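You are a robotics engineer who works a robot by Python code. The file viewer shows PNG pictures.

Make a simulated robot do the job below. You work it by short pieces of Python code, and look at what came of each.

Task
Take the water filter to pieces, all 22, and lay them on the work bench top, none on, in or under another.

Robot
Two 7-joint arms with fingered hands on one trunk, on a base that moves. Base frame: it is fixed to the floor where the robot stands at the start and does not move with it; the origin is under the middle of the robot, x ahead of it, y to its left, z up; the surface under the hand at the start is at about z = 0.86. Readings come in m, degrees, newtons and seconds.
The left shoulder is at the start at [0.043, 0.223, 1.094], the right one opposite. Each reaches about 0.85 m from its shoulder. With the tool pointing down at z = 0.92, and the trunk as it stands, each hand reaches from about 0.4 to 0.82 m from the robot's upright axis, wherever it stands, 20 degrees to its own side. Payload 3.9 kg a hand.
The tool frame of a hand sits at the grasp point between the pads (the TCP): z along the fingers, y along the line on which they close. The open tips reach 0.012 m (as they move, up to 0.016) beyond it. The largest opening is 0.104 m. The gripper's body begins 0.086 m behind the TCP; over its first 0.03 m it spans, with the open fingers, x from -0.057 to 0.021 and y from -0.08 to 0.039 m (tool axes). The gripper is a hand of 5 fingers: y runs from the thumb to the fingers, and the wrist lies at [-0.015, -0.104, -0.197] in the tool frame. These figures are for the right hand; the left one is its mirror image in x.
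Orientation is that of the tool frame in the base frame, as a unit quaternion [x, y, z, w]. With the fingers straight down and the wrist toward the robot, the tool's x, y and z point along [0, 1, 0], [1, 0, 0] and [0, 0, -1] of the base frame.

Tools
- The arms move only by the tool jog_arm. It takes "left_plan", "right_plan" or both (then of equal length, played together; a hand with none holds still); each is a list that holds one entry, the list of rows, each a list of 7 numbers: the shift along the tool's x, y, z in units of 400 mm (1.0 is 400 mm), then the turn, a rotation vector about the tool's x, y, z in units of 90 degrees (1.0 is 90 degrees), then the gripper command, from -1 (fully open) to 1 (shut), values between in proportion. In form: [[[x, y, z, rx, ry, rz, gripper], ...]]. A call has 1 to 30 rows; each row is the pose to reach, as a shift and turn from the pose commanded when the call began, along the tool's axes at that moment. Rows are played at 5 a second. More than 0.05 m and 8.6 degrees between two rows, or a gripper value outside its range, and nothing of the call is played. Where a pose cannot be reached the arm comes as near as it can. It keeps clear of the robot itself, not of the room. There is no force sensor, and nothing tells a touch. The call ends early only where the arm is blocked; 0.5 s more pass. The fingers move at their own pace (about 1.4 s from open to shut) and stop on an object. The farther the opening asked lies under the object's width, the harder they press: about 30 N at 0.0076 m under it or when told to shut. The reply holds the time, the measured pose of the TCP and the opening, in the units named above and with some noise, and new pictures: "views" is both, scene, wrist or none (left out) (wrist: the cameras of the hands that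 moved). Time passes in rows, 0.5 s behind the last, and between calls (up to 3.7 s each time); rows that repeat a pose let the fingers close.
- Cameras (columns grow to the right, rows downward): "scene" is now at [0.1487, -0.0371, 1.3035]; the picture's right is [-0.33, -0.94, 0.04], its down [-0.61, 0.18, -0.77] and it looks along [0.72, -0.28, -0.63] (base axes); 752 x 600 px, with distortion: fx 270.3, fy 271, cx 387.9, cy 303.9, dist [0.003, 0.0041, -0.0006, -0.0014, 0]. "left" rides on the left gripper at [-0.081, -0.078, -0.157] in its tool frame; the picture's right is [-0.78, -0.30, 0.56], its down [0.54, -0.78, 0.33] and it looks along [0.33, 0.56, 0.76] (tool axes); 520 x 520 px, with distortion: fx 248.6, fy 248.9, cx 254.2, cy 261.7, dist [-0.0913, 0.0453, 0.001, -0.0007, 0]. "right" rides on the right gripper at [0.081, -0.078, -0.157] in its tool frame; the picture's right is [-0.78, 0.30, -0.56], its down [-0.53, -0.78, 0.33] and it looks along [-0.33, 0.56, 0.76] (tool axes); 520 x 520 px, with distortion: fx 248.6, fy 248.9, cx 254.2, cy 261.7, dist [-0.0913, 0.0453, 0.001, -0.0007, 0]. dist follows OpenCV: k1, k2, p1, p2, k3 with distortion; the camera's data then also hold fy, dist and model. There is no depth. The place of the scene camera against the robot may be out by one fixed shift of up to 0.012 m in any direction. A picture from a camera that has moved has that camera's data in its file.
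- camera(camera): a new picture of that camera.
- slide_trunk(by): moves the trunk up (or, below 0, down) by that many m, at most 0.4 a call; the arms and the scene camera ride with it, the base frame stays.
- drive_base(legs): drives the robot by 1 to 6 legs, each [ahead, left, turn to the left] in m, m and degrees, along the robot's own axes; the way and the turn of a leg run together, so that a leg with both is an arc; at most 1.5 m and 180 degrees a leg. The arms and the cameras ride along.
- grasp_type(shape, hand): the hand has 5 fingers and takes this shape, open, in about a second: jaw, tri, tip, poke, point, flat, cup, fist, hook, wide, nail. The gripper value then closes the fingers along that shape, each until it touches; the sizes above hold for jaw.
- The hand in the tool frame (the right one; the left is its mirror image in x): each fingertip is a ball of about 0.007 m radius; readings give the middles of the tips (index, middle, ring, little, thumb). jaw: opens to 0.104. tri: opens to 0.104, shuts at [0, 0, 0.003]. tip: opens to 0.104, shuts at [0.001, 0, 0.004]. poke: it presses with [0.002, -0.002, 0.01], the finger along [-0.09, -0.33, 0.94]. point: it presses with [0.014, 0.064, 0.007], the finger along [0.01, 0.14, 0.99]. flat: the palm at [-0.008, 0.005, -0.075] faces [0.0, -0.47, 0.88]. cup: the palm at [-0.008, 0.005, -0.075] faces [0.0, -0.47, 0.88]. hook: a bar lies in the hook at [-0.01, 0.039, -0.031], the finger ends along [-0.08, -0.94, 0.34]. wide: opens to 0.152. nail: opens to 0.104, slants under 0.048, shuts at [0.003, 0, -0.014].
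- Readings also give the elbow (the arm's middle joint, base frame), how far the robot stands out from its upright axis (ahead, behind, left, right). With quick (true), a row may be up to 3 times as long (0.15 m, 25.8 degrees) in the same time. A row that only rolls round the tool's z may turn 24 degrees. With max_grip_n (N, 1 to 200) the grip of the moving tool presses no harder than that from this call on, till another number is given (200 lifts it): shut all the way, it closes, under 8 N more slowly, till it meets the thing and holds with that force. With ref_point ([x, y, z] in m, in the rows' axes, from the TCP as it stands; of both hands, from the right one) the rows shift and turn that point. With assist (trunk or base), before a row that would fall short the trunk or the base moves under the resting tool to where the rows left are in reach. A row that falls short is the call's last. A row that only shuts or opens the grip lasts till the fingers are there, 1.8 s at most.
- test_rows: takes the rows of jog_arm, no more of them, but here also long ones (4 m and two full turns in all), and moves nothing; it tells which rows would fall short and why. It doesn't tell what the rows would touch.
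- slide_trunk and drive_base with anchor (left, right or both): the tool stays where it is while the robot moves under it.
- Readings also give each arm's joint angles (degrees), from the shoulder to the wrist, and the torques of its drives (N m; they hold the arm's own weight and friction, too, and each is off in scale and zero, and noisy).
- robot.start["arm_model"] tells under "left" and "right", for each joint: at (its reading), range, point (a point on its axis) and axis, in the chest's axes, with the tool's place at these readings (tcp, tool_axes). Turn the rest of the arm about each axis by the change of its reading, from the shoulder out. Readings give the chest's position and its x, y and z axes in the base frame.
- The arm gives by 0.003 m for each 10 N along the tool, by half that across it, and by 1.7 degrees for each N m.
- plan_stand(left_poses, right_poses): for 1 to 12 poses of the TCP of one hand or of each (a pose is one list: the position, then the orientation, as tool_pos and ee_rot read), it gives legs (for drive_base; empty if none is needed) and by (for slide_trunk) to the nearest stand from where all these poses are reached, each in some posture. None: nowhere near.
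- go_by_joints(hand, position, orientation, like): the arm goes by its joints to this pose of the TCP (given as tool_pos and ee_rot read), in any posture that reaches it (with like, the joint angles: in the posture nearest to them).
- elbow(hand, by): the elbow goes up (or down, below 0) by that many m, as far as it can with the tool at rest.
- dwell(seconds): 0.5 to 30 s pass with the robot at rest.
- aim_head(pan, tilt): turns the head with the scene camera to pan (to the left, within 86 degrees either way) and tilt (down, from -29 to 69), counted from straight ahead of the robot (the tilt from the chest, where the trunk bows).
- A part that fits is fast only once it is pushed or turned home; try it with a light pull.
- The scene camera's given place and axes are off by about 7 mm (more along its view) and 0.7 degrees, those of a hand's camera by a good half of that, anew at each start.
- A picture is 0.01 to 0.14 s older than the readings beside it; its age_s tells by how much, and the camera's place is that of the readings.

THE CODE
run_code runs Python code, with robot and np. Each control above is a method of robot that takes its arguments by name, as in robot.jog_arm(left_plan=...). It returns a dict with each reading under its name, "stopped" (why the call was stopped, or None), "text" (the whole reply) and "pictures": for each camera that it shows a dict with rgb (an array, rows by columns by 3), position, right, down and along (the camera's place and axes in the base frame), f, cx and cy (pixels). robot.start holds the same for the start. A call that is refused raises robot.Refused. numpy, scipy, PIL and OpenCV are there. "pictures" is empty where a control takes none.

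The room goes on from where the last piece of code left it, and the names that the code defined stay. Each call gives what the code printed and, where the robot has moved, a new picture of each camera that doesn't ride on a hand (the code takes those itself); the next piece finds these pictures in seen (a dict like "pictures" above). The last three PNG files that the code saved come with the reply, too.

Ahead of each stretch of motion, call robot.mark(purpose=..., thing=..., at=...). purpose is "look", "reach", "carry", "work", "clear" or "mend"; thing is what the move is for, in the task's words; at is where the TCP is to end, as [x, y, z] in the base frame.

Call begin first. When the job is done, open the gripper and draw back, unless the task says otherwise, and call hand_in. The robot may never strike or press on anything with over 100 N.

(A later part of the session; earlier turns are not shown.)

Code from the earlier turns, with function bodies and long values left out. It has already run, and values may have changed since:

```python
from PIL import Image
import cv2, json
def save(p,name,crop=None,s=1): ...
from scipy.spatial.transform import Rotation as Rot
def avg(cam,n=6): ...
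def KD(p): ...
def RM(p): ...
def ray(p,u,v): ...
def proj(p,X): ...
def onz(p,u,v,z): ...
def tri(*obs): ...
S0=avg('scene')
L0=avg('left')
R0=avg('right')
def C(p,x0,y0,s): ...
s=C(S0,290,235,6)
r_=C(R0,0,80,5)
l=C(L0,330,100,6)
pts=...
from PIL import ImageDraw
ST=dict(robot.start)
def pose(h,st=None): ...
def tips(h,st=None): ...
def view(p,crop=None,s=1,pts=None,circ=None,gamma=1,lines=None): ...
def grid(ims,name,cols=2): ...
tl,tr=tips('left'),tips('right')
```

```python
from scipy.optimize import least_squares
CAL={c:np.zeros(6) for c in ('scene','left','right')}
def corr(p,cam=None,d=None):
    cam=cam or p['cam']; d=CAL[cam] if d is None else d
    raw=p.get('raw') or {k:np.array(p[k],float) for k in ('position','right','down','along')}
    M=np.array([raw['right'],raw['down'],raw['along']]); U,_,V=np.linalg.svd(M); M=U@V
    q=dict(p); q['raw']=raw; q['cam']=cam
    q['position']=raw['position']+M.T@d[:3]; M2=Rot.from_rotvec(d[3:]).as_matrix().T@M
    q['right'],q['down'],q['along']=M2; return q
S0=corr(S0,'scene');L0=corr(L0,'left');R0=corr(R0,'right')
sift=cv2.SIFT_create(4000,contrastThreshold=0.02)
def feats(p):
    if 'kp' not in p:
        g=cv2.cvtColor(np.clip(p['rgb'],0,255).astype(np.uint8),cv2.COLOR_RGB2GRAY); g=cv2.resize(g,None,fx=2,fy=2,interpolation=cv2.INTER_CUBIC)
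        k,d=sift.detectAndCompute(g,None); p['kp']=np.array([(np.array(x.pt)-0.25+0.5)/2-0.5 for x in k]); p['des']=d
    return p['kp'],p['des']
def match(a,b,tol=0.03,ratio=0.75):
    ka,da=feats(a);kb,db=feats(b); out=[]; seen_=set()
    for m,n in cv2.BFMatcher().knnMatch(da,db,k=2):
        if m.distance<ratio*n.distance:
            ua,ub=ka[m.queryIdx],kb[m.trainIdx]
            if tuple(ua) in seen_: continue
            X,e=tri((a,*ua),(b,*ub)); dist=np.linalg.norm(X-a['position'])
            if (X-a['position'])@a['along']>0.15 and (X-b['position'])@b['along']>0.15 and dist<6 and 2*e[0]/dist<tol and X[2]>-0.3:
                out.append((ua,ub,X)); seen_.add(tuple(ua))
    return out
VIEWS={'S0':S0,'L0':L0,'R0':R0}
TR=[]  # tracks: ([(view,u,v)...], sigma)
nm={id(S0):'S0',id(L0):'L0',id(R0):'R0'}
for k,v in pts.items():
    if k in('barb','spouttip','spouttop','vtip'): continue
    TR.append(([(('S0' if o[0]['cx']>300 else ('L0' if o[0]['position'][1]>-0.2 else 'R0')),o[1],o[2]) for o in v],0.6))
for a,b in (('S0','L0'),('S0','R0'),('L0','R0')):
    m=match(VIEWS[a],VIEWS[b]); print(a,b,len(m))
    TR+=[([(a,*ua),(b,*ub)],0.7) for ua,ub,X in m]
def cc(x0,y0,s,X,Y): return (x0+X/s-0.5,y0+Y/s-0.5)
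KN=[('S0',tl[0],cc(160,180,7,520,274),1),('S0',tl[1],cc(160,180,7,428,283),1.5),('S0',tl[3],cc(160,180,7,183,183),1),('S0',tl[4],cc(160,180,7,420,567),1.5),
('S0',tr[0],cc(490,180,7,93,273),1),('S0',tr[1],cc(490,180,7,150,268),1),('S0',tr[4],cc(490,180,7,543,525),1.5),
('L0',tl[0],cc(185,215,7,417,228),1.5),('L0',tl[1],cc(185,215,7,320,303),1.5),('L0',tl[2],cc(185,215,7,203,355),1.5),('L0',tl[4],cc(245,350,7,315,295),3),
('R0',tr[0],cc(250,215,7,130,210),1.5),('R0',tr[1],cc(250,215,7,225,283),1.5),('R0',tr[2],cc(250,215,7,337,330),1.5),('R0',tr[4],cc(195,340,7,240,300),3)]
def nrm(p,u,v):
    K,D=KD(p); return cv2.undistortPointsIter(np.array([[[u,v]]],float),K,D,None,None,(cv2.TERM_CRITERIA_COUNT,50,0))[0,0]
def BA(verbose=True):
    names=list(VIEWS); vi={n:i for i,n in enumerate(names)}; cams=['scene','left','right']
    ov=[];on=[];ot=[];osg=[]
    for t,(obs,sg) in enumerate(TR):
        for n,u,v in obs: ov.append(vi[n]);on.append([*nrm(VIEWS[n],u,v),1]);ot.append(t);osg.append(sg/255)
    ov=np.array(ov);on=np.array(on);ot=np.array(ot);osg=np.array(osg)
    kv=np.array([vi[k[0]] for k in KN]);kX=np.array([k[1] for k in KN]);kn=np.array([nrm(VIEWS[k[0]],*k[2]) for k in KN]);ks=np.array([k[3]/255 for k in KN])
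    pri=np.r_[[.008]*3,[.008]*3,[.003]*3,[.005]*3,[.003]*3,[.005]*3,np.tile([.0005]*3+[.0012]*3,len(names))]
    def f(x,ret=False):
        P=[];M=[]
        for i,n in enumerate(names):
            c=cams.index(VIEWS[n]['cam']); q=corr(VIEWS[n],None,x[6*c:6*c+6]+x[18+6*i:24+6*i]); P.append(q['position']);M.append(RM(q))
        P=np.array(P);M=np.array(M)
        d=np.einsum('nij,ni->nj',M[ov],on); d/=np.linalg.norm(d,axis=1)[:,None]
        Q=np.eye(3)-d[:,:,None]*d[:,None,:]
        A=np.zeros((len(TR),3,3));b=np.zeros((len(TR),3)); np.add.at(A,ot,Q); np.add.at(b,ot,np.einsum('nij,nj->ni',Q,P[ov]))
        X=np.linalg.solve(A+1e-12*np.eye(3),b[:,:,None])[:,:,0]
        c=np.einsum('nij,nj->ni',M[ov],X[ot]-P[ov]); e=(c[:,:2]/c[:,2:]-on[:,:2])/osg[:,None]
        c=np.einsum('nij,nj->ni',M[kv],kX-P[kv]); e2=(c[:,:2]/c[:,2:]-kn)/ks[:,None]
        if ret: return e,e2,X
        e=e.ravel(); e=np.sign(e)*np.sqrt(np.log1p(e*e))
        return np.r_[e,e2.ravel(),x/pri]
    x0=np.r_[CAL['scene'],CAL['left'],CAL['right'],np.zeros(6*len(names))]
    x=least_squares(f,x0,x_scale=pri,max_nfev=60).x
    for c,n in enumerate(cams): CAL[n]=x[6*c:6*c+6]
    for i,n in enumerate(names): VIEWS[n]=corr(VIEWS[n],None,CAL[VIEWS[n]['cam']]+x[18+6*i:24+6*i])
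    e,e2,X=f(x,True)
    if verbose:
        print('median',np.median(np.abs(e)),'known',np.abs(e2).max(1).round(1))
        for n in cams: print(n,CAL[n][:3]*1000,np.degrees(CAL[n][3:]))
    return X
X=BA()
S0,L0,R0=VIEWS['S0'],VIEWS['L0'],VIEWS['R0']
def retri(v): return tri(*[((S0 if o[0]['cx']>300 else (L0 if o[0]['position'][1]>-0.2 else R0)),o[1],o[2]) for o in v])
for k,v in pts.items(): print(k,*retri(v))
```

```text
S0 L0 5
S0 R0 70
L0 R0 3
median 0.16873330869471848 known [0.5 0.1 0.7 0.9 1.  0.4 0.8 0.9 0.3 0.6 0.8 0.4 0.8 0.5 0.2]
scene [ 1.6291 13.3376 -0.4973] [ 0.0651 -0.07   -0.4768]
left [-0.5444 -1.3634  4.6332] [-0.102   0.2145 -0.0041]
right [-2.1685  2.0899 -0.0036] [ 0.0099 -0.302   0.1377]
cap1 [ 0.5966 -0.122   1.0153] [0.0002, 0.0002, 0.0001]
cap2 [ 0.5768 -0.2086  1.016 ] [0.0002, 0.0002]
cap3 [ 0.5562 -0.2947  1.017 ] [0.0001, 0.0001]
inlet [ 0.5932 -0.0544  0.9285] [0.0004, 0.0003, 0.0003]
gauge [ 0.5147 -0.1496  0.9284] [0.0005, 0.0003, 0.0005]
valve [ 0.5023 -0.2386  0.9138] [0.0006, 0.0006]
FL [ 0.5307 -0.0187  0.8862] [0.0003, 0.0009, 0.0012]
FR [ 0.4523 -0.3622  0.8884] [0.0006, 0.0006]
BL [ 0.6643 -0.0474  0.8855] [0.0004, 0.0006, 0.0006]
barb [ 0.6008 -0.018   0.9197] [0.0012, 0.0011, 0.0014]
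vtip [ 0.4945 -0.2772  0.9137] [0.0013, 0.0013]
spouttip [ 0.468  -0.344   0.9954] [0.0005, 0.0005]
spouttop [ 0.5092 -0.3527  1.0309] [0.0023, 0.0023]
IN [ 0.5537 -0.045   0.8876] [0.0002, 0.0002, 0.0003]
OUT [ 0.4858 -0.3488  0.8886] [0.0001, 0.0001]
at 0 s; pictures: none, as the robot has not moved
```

```python
AM=robot.start['arm_model']
def chest(st=None):
    st=st or ST
    M=np.array(st['chest axes'],float).T; U,_,V=np.linalg.svd(M); return np.array(st['chest position'],float),U@V
def fk(h,q,ch=None,full=False):
    m=AM[h]; cp,cR=ch or chest(); R=cR.copy(); t=cp.copy(); P=[];A=[]
    for i in range(7):
        a=np.array(m['axis'][i]);a/=np.linalg.norm(a);p=np.array(m['point'][i])
        P.append(R@p+t);A.append(R@a)
        Ri=cv2.Rodrigues(a*np.radians(q[i]-m['at'][i]))[0]; t=t+R@(p-Ri@p); R=R@Ri
    T=np.array(m['tool_axes']).T; U,_,V=np.linalg.svd(T)
    pos=R@np.array(m['tcp'])+t; Rt=R@(U@V)
    return (pos,Rt,np.array(P),np.array(A)) if full else (pos,Rt)
def jac(h,q,ch=None):
    p,R,P,A=fk(h,q,ch,True); return np.vstack([np.cross(A,p-P).T,A.T]),p,R
def ik(h,p,R,q0,ch=None,it=60,mg=2):
    rg=np.array(AM[h]['range']); lo,hi=rg[:,0]+mg,rg[:,1]-mg; q=np.clip(np.array(q0,float),lo,hi); ch=ch or chest()
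    for k in range(it):
        J,pp,RR=jac(h,q,ch); e=np.r_[p-pp,0.2*cv2.Rodrigues(R@RR.T)[0].ravel()]; J=J.copy(); J[3:]*=0.2
        if np.linalg.norm(e)<2e-4: break
        for _ in range(2):
            dq=np.degrees(J.T@np.linalg.solve(J@J.T+1e-4*np.eye(6),e))
            bad=((q<=lo)&(dq<0))|((q>=hi)&(dq>0))
            if not bad.any(): break
            J[:,bad]=0
        dq*=min(1,15/np.abs(dq).max()); q=np.clip(q+dq,lo,hi)
    return q,np.linalg.norm(e)
RD=np.array([[0,1,0],[1,0,0],[0,0,-1.]]).T
def Rz(a): return Rot.from_euler('z',a,degrees=True).as_matrix()
def ori(yaw,pitch=0,roll=0):
    # yaw about base z; pitch>0 tips the fingers forward (away from the wrist side); roll about tool y
    return Rz(yaw)@RD@Rot.from_euler('x',-pitch,degrees=True).as_matrix()@Rot.from_euler('y',roll,degrees=True).as_matrix()
for h in ('left','right'):
    print(h,fk(h,ST[h+'_joint angles'])[0],pose(h)[0])
def yawrange(h,p,pitch=0):
    y0=-30 if h=='left' else 30; out=[]
    q0,e=ik(h,np.array(p),ori(y0,pitch),ST[h+'_joint angles'])
    if e>1e-3: return None
    for sg in (-1,1):
        q=q0;y=y0
        while abs(y-y0)<200:
            q,e=ik(h,np.array(p),ori(y+sg*10,pitch),q)
            if e>1e-3: break
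            y+=sg*10
        out.append(y)
    return out
for n,p in dict(inlet=[.593,-.054,.915],cap1=[.597,-.122,1.0],cap2=[.577,-.209,1.0],cap3=[.556,-.295,1.0],b1=[.597,-.122,.89],b3=[.556,-.295,.89],spout=[.523,-.354,.93],gauge=[.522,-.15,.93],valve=[.502,-.239,.905],A=[.55,.15,.87],B=[.7,.15,.87],Cc=[.6,.35,.87],D=[.72,-.2,.87],E=[.7,-.35,.87],F=[.78,-.3,.87],G=[.78,0,.87]).items():
    print(n,[(h,yawrange(h,p),yawrange(h,p,25)) for h in ('left','right')])
print(ori(0,25)[:,2])
```

```text
left [0.5004 0.0506 1.1385] [0.5032 0.0486 1.1371]
right [ 0.4067 -0.3502  1.1397] [ 0.4099 -0.3527  1.1385]
inlet [('left', [-50, 60], [-50, 50]), ('right', [-100, 40], [-80, 110])]
cap1 [('left', [-40, 30], [-50, 30]), ('right', [-110, 30], [-90, 40])]
cap2 [('left', [-50, -10], [-60, 0]), ('right', [-120, 30], [-90, 30])]
cap3 [('left', None, [-60, -30]), ('right', None, None)]
b1 [('left', [-50, 30], [-50, 30]), ('right', [-120, 40], [-90, 100])]
b3 [('left', None, [-60, -30]), ('right', None, [-110, 30])]
spout [('left', None, None), ('right', None, None)]
gauge [('left', [-60, 30], [-60, 20]), ('right', [-170, 40], [-100, 40])]
valve [('left', [-60, -10], [-110, -10]), ('right', [-170, 30], [-110, 30])]
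A [('left', [-40, 170], [-90, -20]), ('right', [-30, 50], [-20, 110])]
B [('left', None, [-30, 60]), ('right', None, [0, 40])]
Cc [('left', None, [-30, 110]), ('right', None, None)]
D [('left', None, [-30, -30]), ('right', None, None)]
E [('left', None, None), ('right', None, [-80, 50])]
F [('left', None, None), ('right', None, None)]
G [('left', None, None), ('right', None, None)]
[ 0.4226  0.     -0.9063]
at 0 s; pictures: none, as the robot has not moved
```

```python
rng=np.random.default_rng(0)
def scan(h,p,pitch=0,ch=None,y0=0):
    out=[];qs={}
    q0,e=ik(h,np.array(p),ori(y0,pitch),ST[h+'_joint angles'],ch,it=100)
    for sg in (-1,1):
        q=q0
        for y in range(y0,y0+sg*181,sg*10):
            q,e=ik(h,np.array(p),ori(y,pitch),q,ch,it=40)
            if e<1e-3: out.append(y); qs[y]=q
    out=sorted(set(out)); seg=[]
    for y in out:
        if seg and y==seg[-1][1]+10: seg[-1][1]=y
        else: seg.append([y,y])
    return seg,qs
PT=dict(inlet=[.593,-.054,.915],cap1=[.597,-.122,1.0],cap1u=[.597,-.122,1.12],cap3=[.556,-.295,1.0],cap3u=[.556,-.295,1.12],b3=[.556,-.295,.89],spout=[.523,-.354,.93],gauge=[.522,-.15,.93],valve=[.502,-.239,.905],A=[.55,.15,.87],B=[.7,.15,.87],Cc=[.6,.35,.87],D=[.72,-.2,.87],E=[.7,-.35,.87],G=[.78,0,.87])
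cp,cR=chest()
for dz in (0,0.1):
    print('dz',dz)
    for n,p in PT.items():
        print(n,[(h,scan(h,p,0,(cp+[0,0,dz],cR))[0]) for h in ('left','right')])
print(robot.plan_stand(right_poses=[[.7,-.35,.87,*Rot.from_matrix(ori(-30)).as_quat()]]))
```

```text
dz 0
inlet [('left', [[-50, 60]]), ('right', [[-100, 40]])]
cap1 [('left', [[-40, 30]]), ('right', [[-110, 30]])]
cap1u [('left', [[-40, 10]]), ('right', [[-90, 30]])]
cap3 [('left', []), ('right', [[-130, 20]])]
cap3u [('left', []), ('right', [[-110, 20]])]
b3 [('left', []), ('right', [[-170, 20]])]
spout [('left', []), ('right', [[-180, 20]])]
gauge [('left', [[-60, 30]]), ('right', [[-180, 40]])]
valve [('left', [[-60, -10]]), ('right', [[-180, 30]])]
A [('left', [[-40, 180]]), ('right', [[-30, 50]])]
B [('left', [[-20, 70]]), ('right', [])]
Cc [('left', [[-10, 140]]), ('right', [])]
D [('left', []), ('right', [[-60, 10]])]
E [('left', []), ('right', [[-80, 0]])]
G [('left', []), ('right', [])]
dz 0.1
inlet [('left', [[-50, 60]]), ('right', [[-100, 40]])]
cap1 [('left', [[-50, 30]]), ('right', [[-120, 40]])]
cap1u [('left', [[-40, 30]]), ('right', [[-100, 30]])]
cap3 [('left', []), ('right', [[-160, 20]])]
cap3u [('left', []), ('right', [[-130, 20]])]
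b3 [('left', []), ('right', [[-180, 20]])]
spout [('left', []), ('right', [[-180, 20]])]
gauge [('left', [[-60, 30]]), ('right', [[-180, 40]])]
valve [('left', [[-60, -10]]), ('right', [[-180, 40]])]
A [('left', [[-40, 180]]), ('right', [[-20, 50]])]
B [('left', [[-20, 60]]), ('right', [])]
Cc [('left', [[-10, 130]]), ('right', [])]
D [('left', []), ('right', [[-50, 10]])]
E [('left', []), ('right', [[-70, 0]])]
G [('left', []), ('right', [])]
{'stopped': None, 'text': 'legs: [[0.075, 0.0, 0.0]]\nby: 0.0', 'legs': [[0.075, 0.0, 0.0]], 'by': 0.0, 'pictures': {}}
at 0 s; pictures: scene
```

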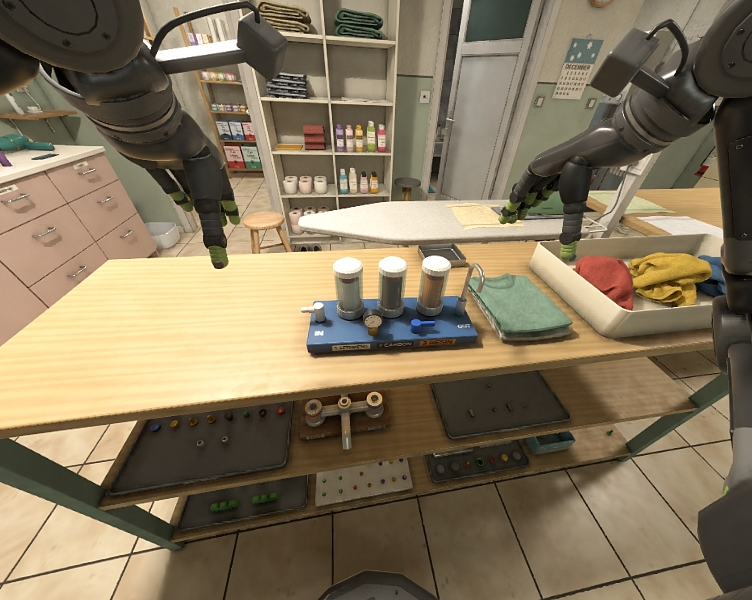

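```python
print('base front',tri((S0,385,571),(L0,470,414.5)))
for uv in [(320,598),(350,577),(385,571),(405,574),(432,598)]: print(uv,onz(S0,*uv,0.25),onz(S0,*uv,0.3))
for uv in [(0,428),(376,382),(715,335),(0,345),(108,259),(530,243),(420,250),(433,266),(468,262),(470,282),(503,344)]: print(uv,onz(S0,*uv,0.858))
print('edge from hand cams',onz(L0,300,384,.858),onz(L0,510,336,.858),onz(R0,0,236,.858),onz(R0,250,408,.858))
print('shelves',[onz(S0,376,472,z) for z in (0.5,0.55,0.6)],[onz(S0,376,510,z) for z in (0.2,0.25,0.3)])
def chat(x,y,hd,dz=0):
    return Rz(hd)@cp+[x,y,dz],Rz(hd)@cR
U=Rz(-13.2)[:,0];V=Rz(-13.2)[:,1];O=np.array([.5766,-.2085,0])
def F(u,v,z): return O+u*U+v*V+[0,0,z]
PT=dict(inlet=F(-.019,.154,.915),cap1=F(0,.089,1.0),cap1u=F(0,.089,1.12),cap2=F(0,0,1.0),cap3=F(0,-.089,1.0),spout=F(-.019,-.154,.93),gauge=F(-.066,.045,.93),
 b1=F(.2,.1,.99),b2=F(.2,-.1,.99),b3=F(.11,-.18,.865),b4=F(.11,.1,.865),b5=F(.18,0,.865),l1=F(-.05,.25,.865),l2=F(.1,.25,.865),l3=F(.0,.45,.865))
for stand in [(0.08,0.0,-10,0),(0.09,0.06,-13,0.03)]:
    print(stand)
    for n,p in PT.items(): print(n,[(h,scan(h,p,0,chat(*stand),-10)[0]) for h in ('left','right')])
```

```text
base front (array([ 0.2522, -0.0858,  0.1353]), [0.0315, 0.0315])
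(320, 598) [0.2437 0.0661 0.25  ] [0.2387 0.0612 0.3   ]
(350, 577) [ 0.2555 -0.0153  0.25  ] [ 0.2499 -0.0163  0.3   ]
(385, 571) [ 0.2356 -0.1088  0.25  ] [ 0.231  -0.1053  0.3   ]
(405, 574) [ 0.2123 -0.159   0.25  ] [ 0.2088 -0.1531  0.3   ]
(432, 598) [ 0.1486 -0.2101  0.25  ] [ 0.1482 -0.2018  0.3   ]
(0, 428) [0.5189 0.4325 0.858 ]
(376, 382) [ 0.4248 -0.1302  0.858 ]
(715, 335) [ 0.3103 -0.9404  0.858 ]
(0, 345) [0.7253 0.5399 0.858 ]
(108, 259) [1.0537 0.4865 0.858 ]
(530, 243) [ 0.8262 -0.8471  0.858 ]
(420, 250) [ 0.8796 -0.4259  0.858 ]
(433, 266) [ 0.7739 -0.4227  0.858 ]
(468, 262) [ 0.7665 -0.5445  0.858 ]
(470, 282) [ 0.6657 -0.4882  0.858 ]
(503, 344) [ 0.4346 -0.4268  0.858 ]
edge from hand cams [0.4729 0.1602 0.858 ] [ 0.4253 -0.1308  0.858 ] [ 0.435  -0.0877  0.858 ] [ 0.3645 -0.5578  0.858 ]
shelves [array([ 0.3954, -0.1272,  0.5   ]), array([ 0.3793, -0.1214,  0.55  ]), array([ 0.3632, -0.1157,  0.6   ])] [array([ 0.385, -0.129,  0.2  ]), array([ 0.3737, -0.1248,  0.25  ]), array([ 0.3625, -0.1205,  0.3   ])]
(0.08, 0.0, -10, 0)
inlet [('left', [[-60, 170]]), ('right', [[-110, 50]])]
cap1 [('left', [[-60, 80]]), ('right', [[-120, 40]])]
cap1u [('left', [[-60, 60]]), ('right', [[-100, 40]])]
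cap2 [('left', [[-70, 40]]), ('right', [[-140, 30]])]
cap3 [('left', [[-70, -10]]), ('right', [[-160, 20]])]
spout [('left', [[-70, -40]]), ('right', [[-190, 20]])]
gauge [('left', [[-70, 90], [160, 170]]), ('right', [[-190, 40]])]
b1 [('left', []), ('right', [[-30, 10]])]
b2 [('left', []), ('right', [[-70, 0]])]
b3 [('left', []), ('right', [[-130, 10]])]
b4 [('left', [[-50, 40]]), ('right', [[-80, 30]])]
b5 [('left', []), ('right', [[-70, 10]])]
l1 [('left', [[-60, 170]]), ('right', [[-60, 50]])]
l2 [('left', [[-40, 80]]), ('right', [[-20, 30]])]
l3 [('left', [[-30, 170]]), ('right', [])]
(0.09, 0.06, -13, 0.03)
inlet [('left', [[-70, 120], [170, 170]]), ('right', [[-190, -190], [-140, 40]])]
cap1 [('left', [[-70, 60]]), ('right', [[-140, 30]])]
cap1u [('left', [[-60, 50]]), ('right', [[-110, 30]])]
cap2 [('left', [[-70, 20]]), ('right', [[-160, 30]])]
cap3 [('left', [[-70, -30]]), ('right', [[-170, 20]])]
spout [('left', []), ('right', [[-190, 10]])]
gauge [('left', [[-80, 50]]), ('right', [[-190, 40]])]
b1 [('left', []), ('right', [[-40, 0]])]
b2 [('left', []), ('right', [[-70, -10]])]
b3 [('left', []), ('right', [[-120, 0]])]
b4 [('left', [[-50, 30]]), ('right', [[-90, 20]])]
b5 [('left', []), ('right', [[-70, 0]])]
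l1 [('left', [[-60, 170]]), ('right', [[-80, 50]])]
l2 [('left', [[-50, 80]]), ('right', [[-40, 30]])]
l3 [('left', [[-40, 170]]), ('right', [])]
at 0 s; pictures: none, as the robot has not moved
```

```python
def upd(r):
    for k,v in r.items():
        if k!='pictures': ST[k]=v
    return r
robot.mark(purpose='reach',thing='water filter',at=[0.58,-0.02,1.137])
r=upd(robot.drive_base(legs=[[0.08,0.02,-10]])); print(r['text'])
def snap(cam,n=3): return corr(avg(cam,n),cam)
S1,L1,R1=snap('scene'),snap('left'),snap('right')
grid([view(L1,None,1.5,gamma=2.5),view(R1,None,1.5)],'a.png')
```

```text
time_s: 1.8
left_tool_pos: [0.5853, -0.0275, 1.138]
left_ee_rot: [0.767, 0.642, 0.0, -0.001]
left_width: 0.1038
left_shape: jaw
left_fingertips: [[-0.0061, 0.0578, 0.0034], [0.0109, 0.0598, 0.004], [0.0282, 0.0595, -0.0002], [0.0432, 0.0577, -0.0185], [-0.0005, -0.0589, 0.0017]]
left_joint angles: [115.7, 22.2, -69.6, 94.6, -105.8, 104.2, -112.6]
left_joint torques: [21.97, -0.73, 4.99, -1.67, -1.01, -0.46, 0.05]
left_elbow: [0.4689, 0.2803, 1.2025]
right_tool_pos: [0.4242, -0.4047, 1.1387]
right_ee_rot: [0.766, 0.643, 0.0, -0.001]
right_width: 0.1037
right_shape: jaw
right_fingertips: [[0.0057, 0.0574, 0.0034], [-0.0116, 0.0596, 0.0036], [-0.0279, 0.0591, -0.0001], [-0.0433, 0.0567, -0.0198], [-0.0005, -0.0585, 0.002]]
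right_joint angles: [91.0, 64.5, -29.6, 112.6, -98.8, 115.2, -143.1]
right_joint torques: [12.41, 1.31, 6.02, 0.27, -0.77, -0.84, -0.05]
right_elbow: [0.1847, -0.5303, 1.0958]
trunk travel left (down, up): [-0.214, 0.177]
robot x, y, heading: [0.0827, 0.0129, -10.1]
stands out: [0.578, 0.409, 0.399, 0.595]
chest position: [0.087, 0.0114, 1.0981]
chest axes: [[0.9783, -0.1729, -0.1139], [0.1742, 0.9847, 0.0015], [0.1119, -0.0213, 0.9935]]
head pan, tilt: [-19.5, 33.1]
at 2 s; pictures: scene, a.png
```

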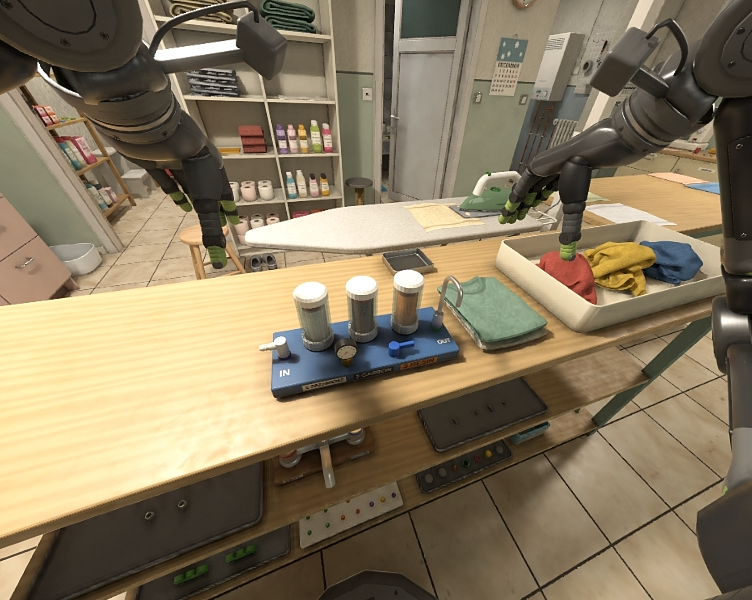

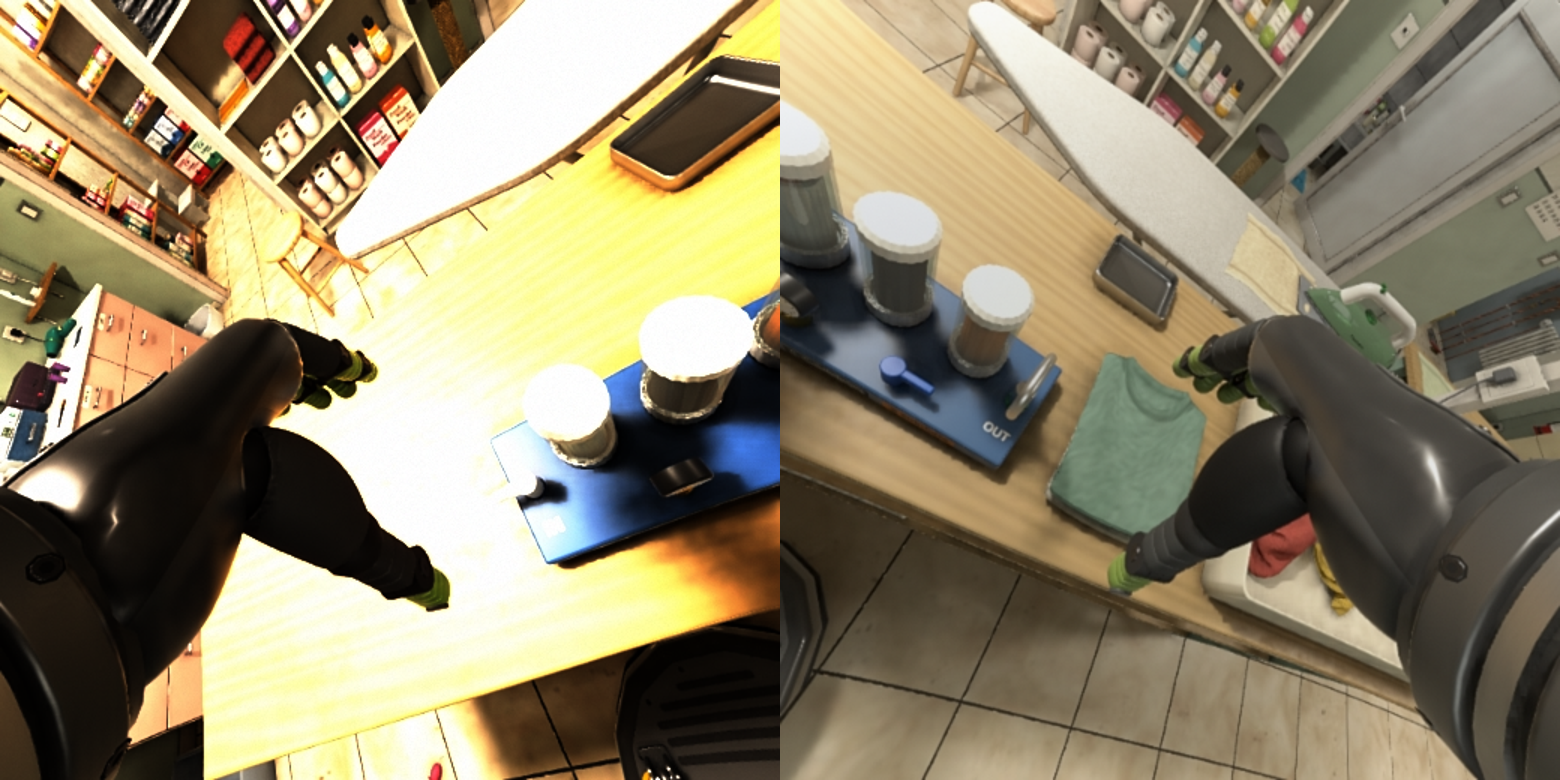

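```python
def addview(n,p,pairs,maxn=60,tol=0.012):
    VIEWS[n]=p
    for b in pairs:
        m=match(p,VIEWS[b],tol)
        m=[x for x in m if min(np.linalg.norm(x[2]-p['position']),np.linalg.norm(x[2]-VIEWS[b]['position']))>0.25]
        idx=rng.permutation(len(m))[:maxn]; print(n,b,len(m),end='; ')
        TR.extend([([(n,*m[i][0]),(b,*m[i][1])],0.5) for i in idx])
addview('S1',S1,['S0','R0']);addview('L1',L1,['L0','S0','S1']);addview('R1',R1,['R0','S1','S0','L1'])
X=BA(); S0,L0,R0,S1,L1,R1=[VIEWS[k] for k in ('S0','L0','R0','S1','L1','R1')]
for k,v in pts.items(): print(k,*retri(v))
def ring(c,r,n=33,ax=None):
    t=np.linspace(0,2*np.pi,n)
    if ax is None: return np.asarray(c)+r*np.c_[np.cos(t),np.sin(t),0*t]
    ax=np.asarray(ax,float)/np.linalg.norm(ax); e=np.cross(ax,[0.01,0.02,1]);e/=np.linalg.norm(e);g=np.cross(ax,e)
    return np.asarray(c)+r*(np.outer(np.cos(t),e)+np.outer(np.sin(t),g))
LN=[]
for v in (-.0887,0,.0887): LN+=[ring(F(0,v,1.014),.028),ring(F(0,v,.890),.03),ring(F(0,v,.908),.03)]
LN+=[ring(F(-.019,.154,.9285),.011),ring(F(-.019,.154,.890),.011),ring(F(-.019,-.154,.890),.011),ring(F(-.066,-.046,.914),.011),ring(F(-.074,.044,.9284),.017,ax=U),ring(F(-.066,.044,.888),.009)]
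LN+=[[F(-.088,.175,.887),F(-.088,-.176,.887),F(.049,-.176,.887),F(.049,.175,.887),F(-.088,.175,.887)]]
view(S1,(250,260,480,405),6,lines=LN).save('a.png')
view(S1,(250,270,370,405),10).save('b.png')
view(R1,(0,110,200,320),6,lines=LN).save('c.png')
```

```text
S1 S0 277; S1 R0 80; L1 L0 326; L1 S0 28; L1 S1 10; R1 R0 239; R1 S1 56; R1 S0 35; R1 L1 8; median 0.1432617157384053 known [0.7 0.2 0.7 0.7 0.9 0.5 0.7 0.7 0.5 0.4 0.9 0.4 0.8 0.4 0.4]
scene [ 1.7562 13.1635  0.4039] [ 0.0745 -0.1293 -0.415 ]
left [-0.4903 -0.6063  5.936 ] [ 0.0011  0.146  -0.1276]
right [-1.8742  2.6016 -0.5991] [-0.0385 -0.2329  0.2053]
cap1 [ 0.5971 -0.1217  1.0153] [0.0002, 0.0001, 0.0001]
cap2 [ 0.5776 -0.2084  1.0158] [0.0003, 0.0003]
cap3 [ 0.5572 -0.2948  1.0164] [0.0, 0.0]
inlet [ 0.5937 -0.0542  0.9288] [0.0004, 0.0003, 0.0003]
gauge [ 0.5153 -0.1492  0.9283] [0.0005, 0.0002, 0.0004]
valve [ 0.5029 -0.2383  0.9136] [0.0008, 0.0008]
FL [ 0.5312 -0.0185  0.8865] [0.0003, 0.0007, 0.001]
FR [ 0.4527 -0.3621  0.888 ] [0.0002, 0.0002]
BL [ 0.665  -0.0472  0.8856] [0.0005, 0.0006, 0.0007]
barb [ 0.6013 -0.0178  0.92  ] [0.0011, 0.0011, 0.0013]
vtip [ 0.495  -0.277   0.9133] [0.001, 0.001]
spouttip [ 0.4686 -0.3441  0.9949] [0.0002, 0.0002]
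spouttop [ 0.5101 -0.3531  1.0302] [0.002, 0.002]
IN [ 0.5543 -0.0448  0.8878] [0.0002, 0.0002, 0.0002]
OUT [ 0.4863 -0.3488  0.8881] [0.0003, 0.0003]
at 2 s; pictures: a.png, b.png, c.png
```

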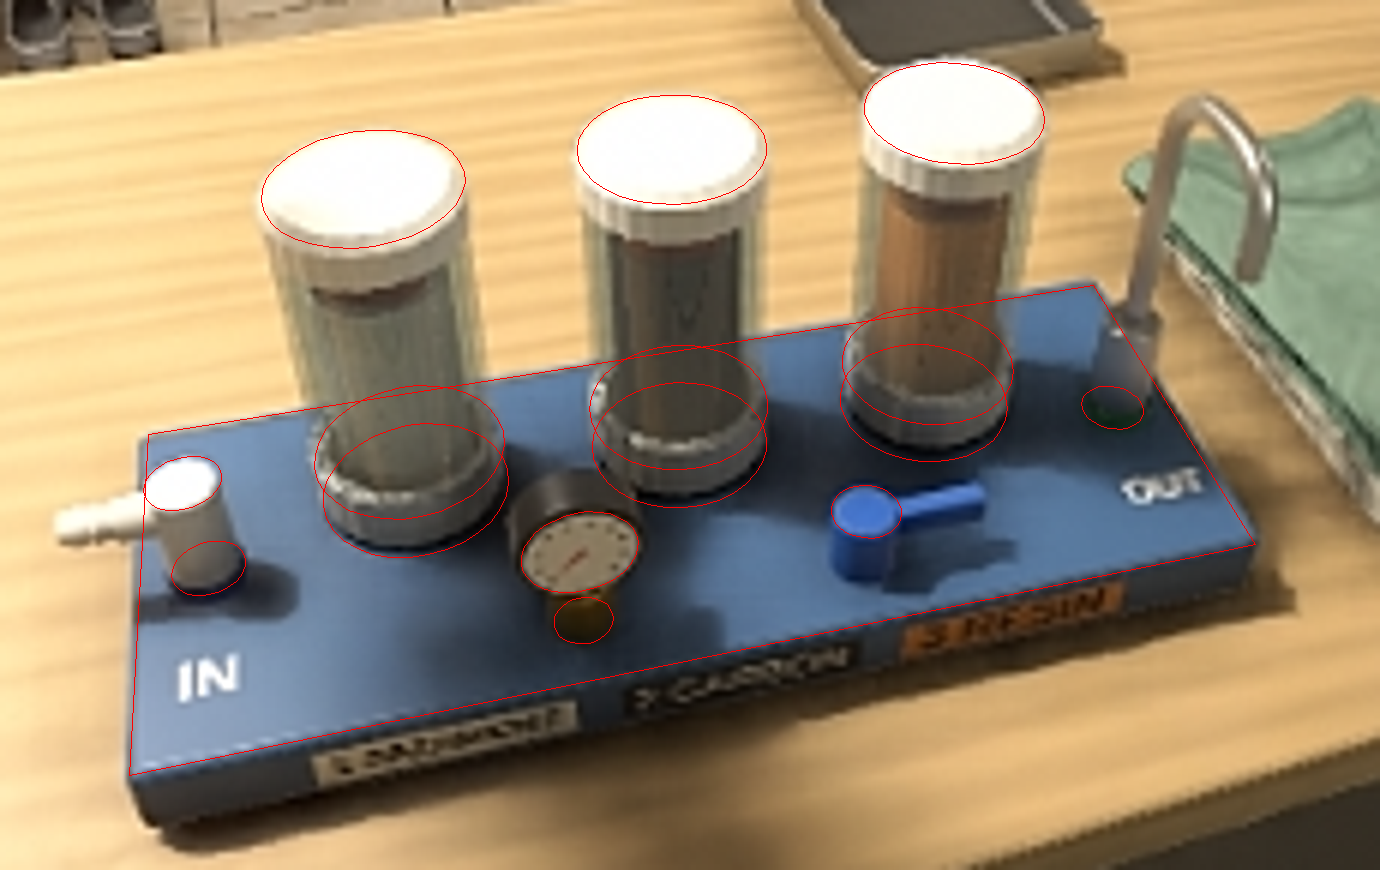

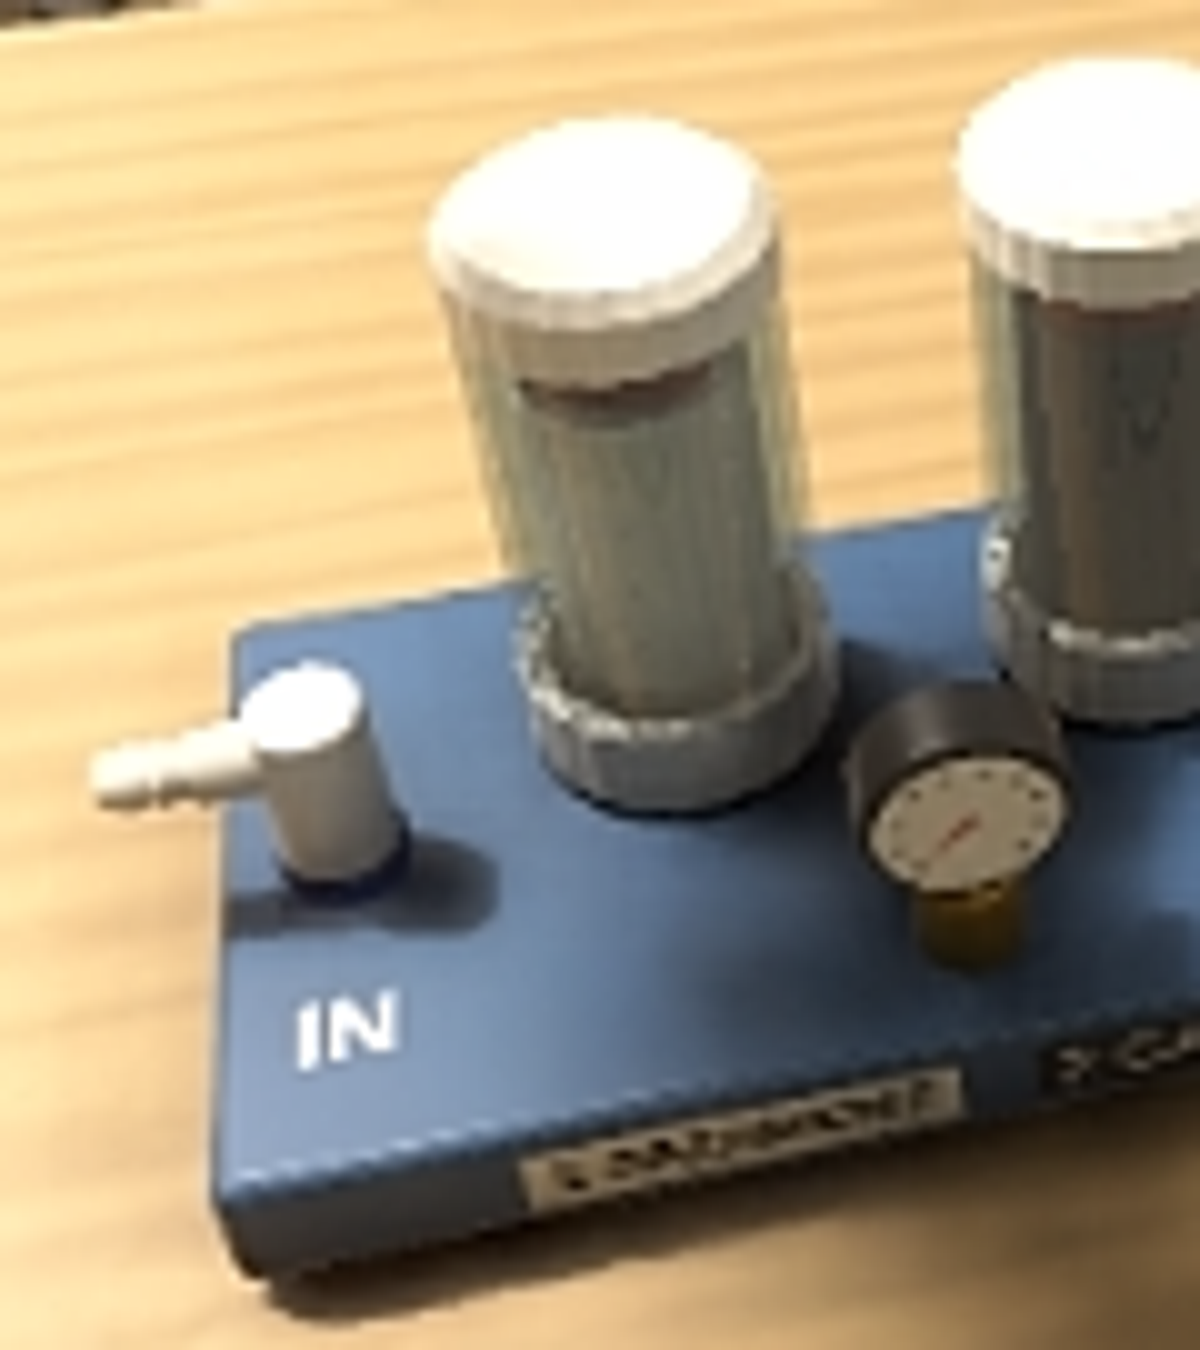

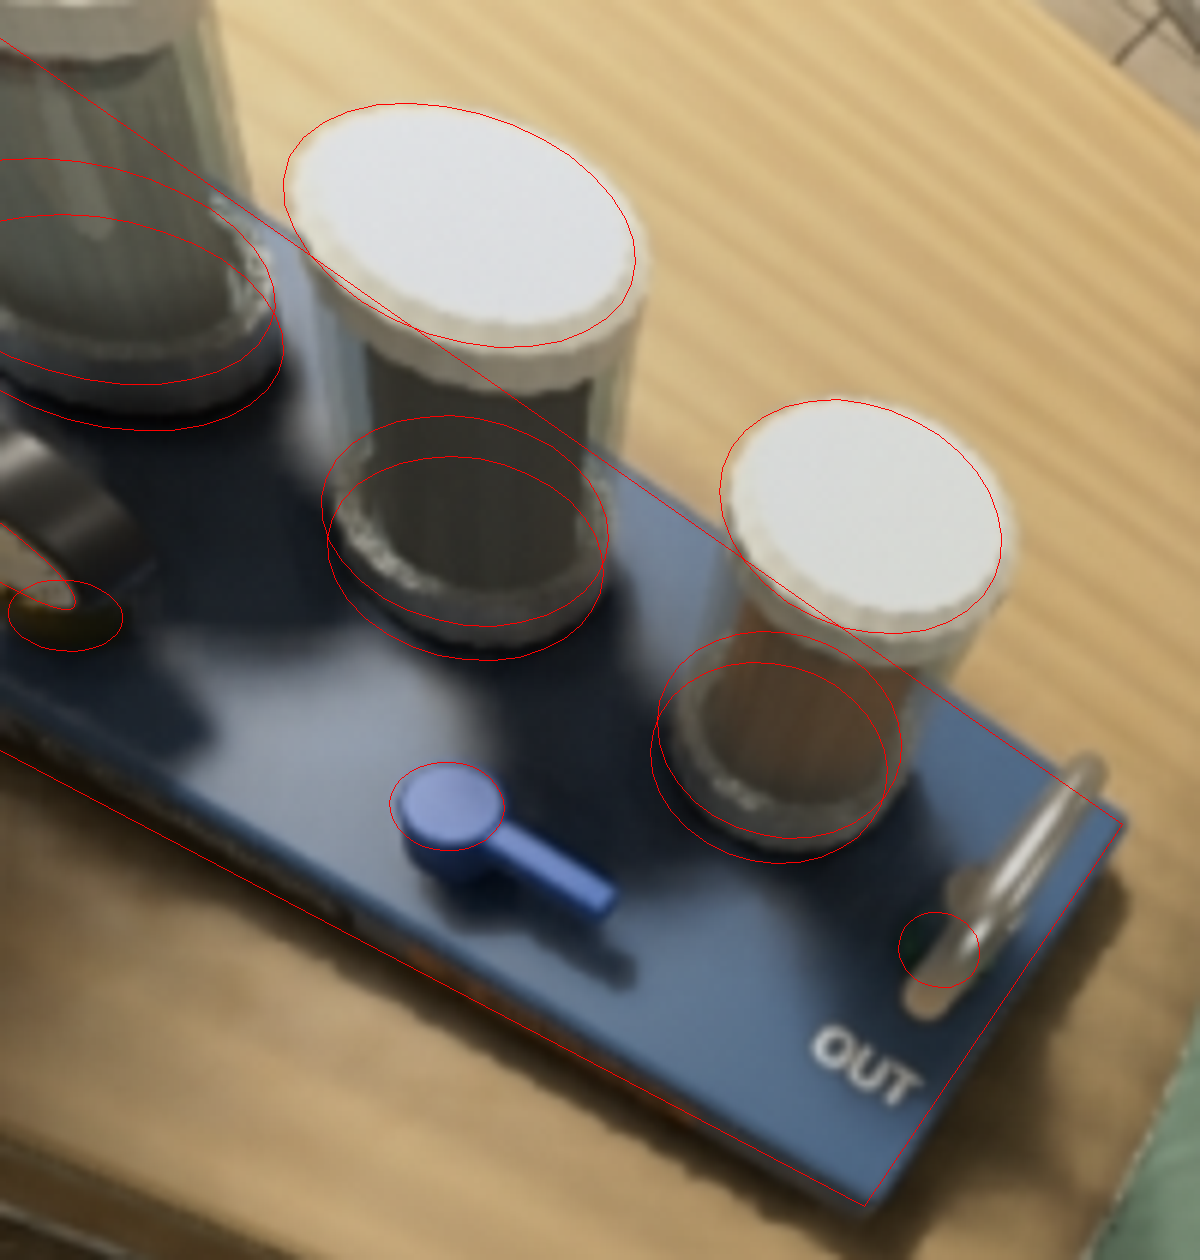

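```python
O=np.array([.5775,-.2083,0])
from scipy.spatial.transform import Slerp
CMD={h:[*pose(h),-1.0] for h in ('left','right')}
def gw(w): return float(np.clip(1-2*w/0.104,-1,1))
def W(p=None,R=None,w=None,v=0.2,b=0.03,g=None): return dict(p=p,R=R,g=(gw(w) if w is not None else g),v=v,b=b)
def plan(h,wps,wmax=40,acc=0.5,start=None):
    p,R,g=start or CMD[h]; P=[np.array(p,float)];Rs=[R];G=[g];Vv=[];B=[0]
    for w in wps:
        P.append(np.array(w['p'],float) if w['p'] is not None else P[-1]); Rs.append(w['R'] if w['R'] is not None else Rs[-1]); G.append(w['g'] if w['g'] is not None else G[-1]); Vv.append(w['v']);B.append(w['b'])
    Q=[Rot.from_matrix(r).as_quat() for r in Rs]
    for i in range(1,len(Q)):
        if Q[i]@Q[i-1]<0: Q[i]=-Q[i]
    Z=[np.r_[P[i],Q[i],G[i]] for i in range(len(P))]
    ln=[max(np.linalg.norm(P[i+1]-P[i]),0.15*Rot.from_matrix(Rs[i].T@Rs[i+1]).magnitude(),1e-4) for i in range(len(P)-1)]
    D=[];Vd=[]
    fr=[(0,0)]+[(min(B[i]/ln[i-1],0.5),min(B[i]/ln[i],0.5)) for i in range(1,len(P)-1)]+[(0,0)]
    for i in range(len(P)-1):
        a=fr[i][1];b=1-fr[i+1][0]
        for t in np.linspace(a,b,40,endpoint=False): D.append(Z[i]+(Z[i+1]-Z[i])*t);Vd.append(Vv[i])
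        if i<len(P)-2:
            A_=Z[i]+(Z[i+1]-Z[i])*b;C_=Z[i+1]+(Z[i+2]-Z[i+1])*fr[i+1][1]
            for t in np.linspace(0,1,20,endpoint=False): D.append((1-t)**2*A_+2*t*(1-t)*Z[i+1]+t*t*C_);Vd.append(Vv[i]*(1-t)+Vv[i+1]*t)
    D.append(Z[-1]);Vd.append(Vv[-1]);D=np.array(D);Vd=np.array(Vd)
    D[:,3:7]/=np.linalg.norm(D[:,3:7],axis=1)[:,None]
    dp=np.linalg.norm(np.diff(D[:,:3],axis=0),axis=1); da=2*np.linalg.norm(np.diff(D[:,3:7],axis=0),axis=1)
    ds=np.maximum(np.maximum(dp,0.15*da),1e-7)
    vm=np.minimum(Vd[:-1]*ds/np.maximum(dp,1e-9),np.radians(wmax)*ds/np.maximum(da,1e-9)); vm=np.minimum(vm,0.24)
    vv=np.r_[0.02,np.minimum(vm[1:],vm[:-1]),0.015]; vv[0]=min(vv[0],vm[0]);vv[-1]=min(vv[-1],vm[-1])
    for i in range(len(ds)): vv[i+1]=min(vv[i+1],np.sqrt(vv[i]**2+2*acc*ds[i]))
    for i in range(len(ds)-1,-1,-1): vv[i]=min(vv[i],np.sqrt(vv[i+1]**2+2*acc*ds[i]))
    T=np.r_[0,np.cumsum(2*ds/(vv[1:]+vv[:-1]))]; n=max(1,int(np.ceil(T[-1]/0.2))); out=[]
    for t in np.linspace(0,T[-1],n+1)[1:]:
        z=np.array([np.interp(t,T,D[:,k]) for k in range(8)]); out.append((z[:3],Rot.from_quat(z[3:7]).as_matrix(),float(np.clip(z[7],-1,1))))
    return out
def torows(h,ps):
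    p0,R0_,_=CMD[h]
    return [[*map(float,R0_.T@(p-p0)/0.4),*map(float,Rot.from_matrix(R0_.T@R).as_rotvec()/(np.pi/2)),float(g)] for p,R,g in ps]
def err(h):
    p,R=pose(h); return (p-CMD[h][0])*1000,np.degrees(Rot.from_matrix(R@CMD[h][1].T).as_rotvec())
def test(h,ps):
    k=int(np.ceil(len(ps)/30)); ps=ps[::-1][::k][::-1]
    return robot.test_rows(**{h+'_plan':[torows(h,ps)]})['text']
LOG=[]
def play(pl,grip=None,quiet=False,**kw):
    n=max(len(v) for v in pl.values()); pl={h:list(v)+[v[-1]]*(n-len(v)) for h,v in pl.items()}
    for i in range(0,n,30):
        a={h+'_plan':[torows(h,v[i:i+30])] for h,v in pl.items()}
        if grip: a['max_grip_n']=grip
        r=upd(robot.jog_arm(**a,**kw)); LOG.append(r)
        for h,v in pl.items(): CMD[h]=list(v[i:i+30][-1])
        if r['stopped'] or 'short' in r['text'] or 'blocked' in r['text']:
            print('!!',r['text'])
            for h in pl: CMD[h]=[*pose(h),CMD[h][2]]
            raise RuntimeError('stopped')
    if not quiet:
        for h in pl:
            e=err(h); print(f"t{ST['time_s']} {h} n={n} pos",pose(h)[0],'err mm',e[0].round(1),'deg',e[1].round(1),'w',ST[h+'_width'],'F',force(h).round(1))
    return r
def force(h):
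    J,_,_=jac(h,ST[h+'_joint angles']); return np.linalg.lstsq(J.T,np.array(ST[h+'_joint torques']),rcond=None)[0]
def go(h,*wps,grip=None,wmax=40,quiet=False,**kw): return play({h:plan(h,wps,wmax)},grip,quiet,**kw)
def grip(h,w,n=None):
    p,R,g=CMD[h]; return play({h:[(p,R,gw(w))]},n)
robot.mark(purpose='reach',thing='inlet elbow of the water filter',at=[0.594,-0.054,0.915])
r=upd(robot.grasp_type(shape='tri',hand='left')); print(r['left_fingertips'],r['left_width'])
S=snap('scene');L=snap('left'); grid([view(S,(100,100,300,300),4),view(L,(100,170,350,420),3.2)],'a.png')
```

```text
[[-0.0087, 0.0582, 0.0032], [0.009, 0.0587, 0.0051], [0.0255, -0.0072, -0.0518], [0.0365, -0.0077, -0.0552], [-0.0005, -0.0589, 0.0017]] 0.1015
at 3 s; pictures: scene, a.png
```

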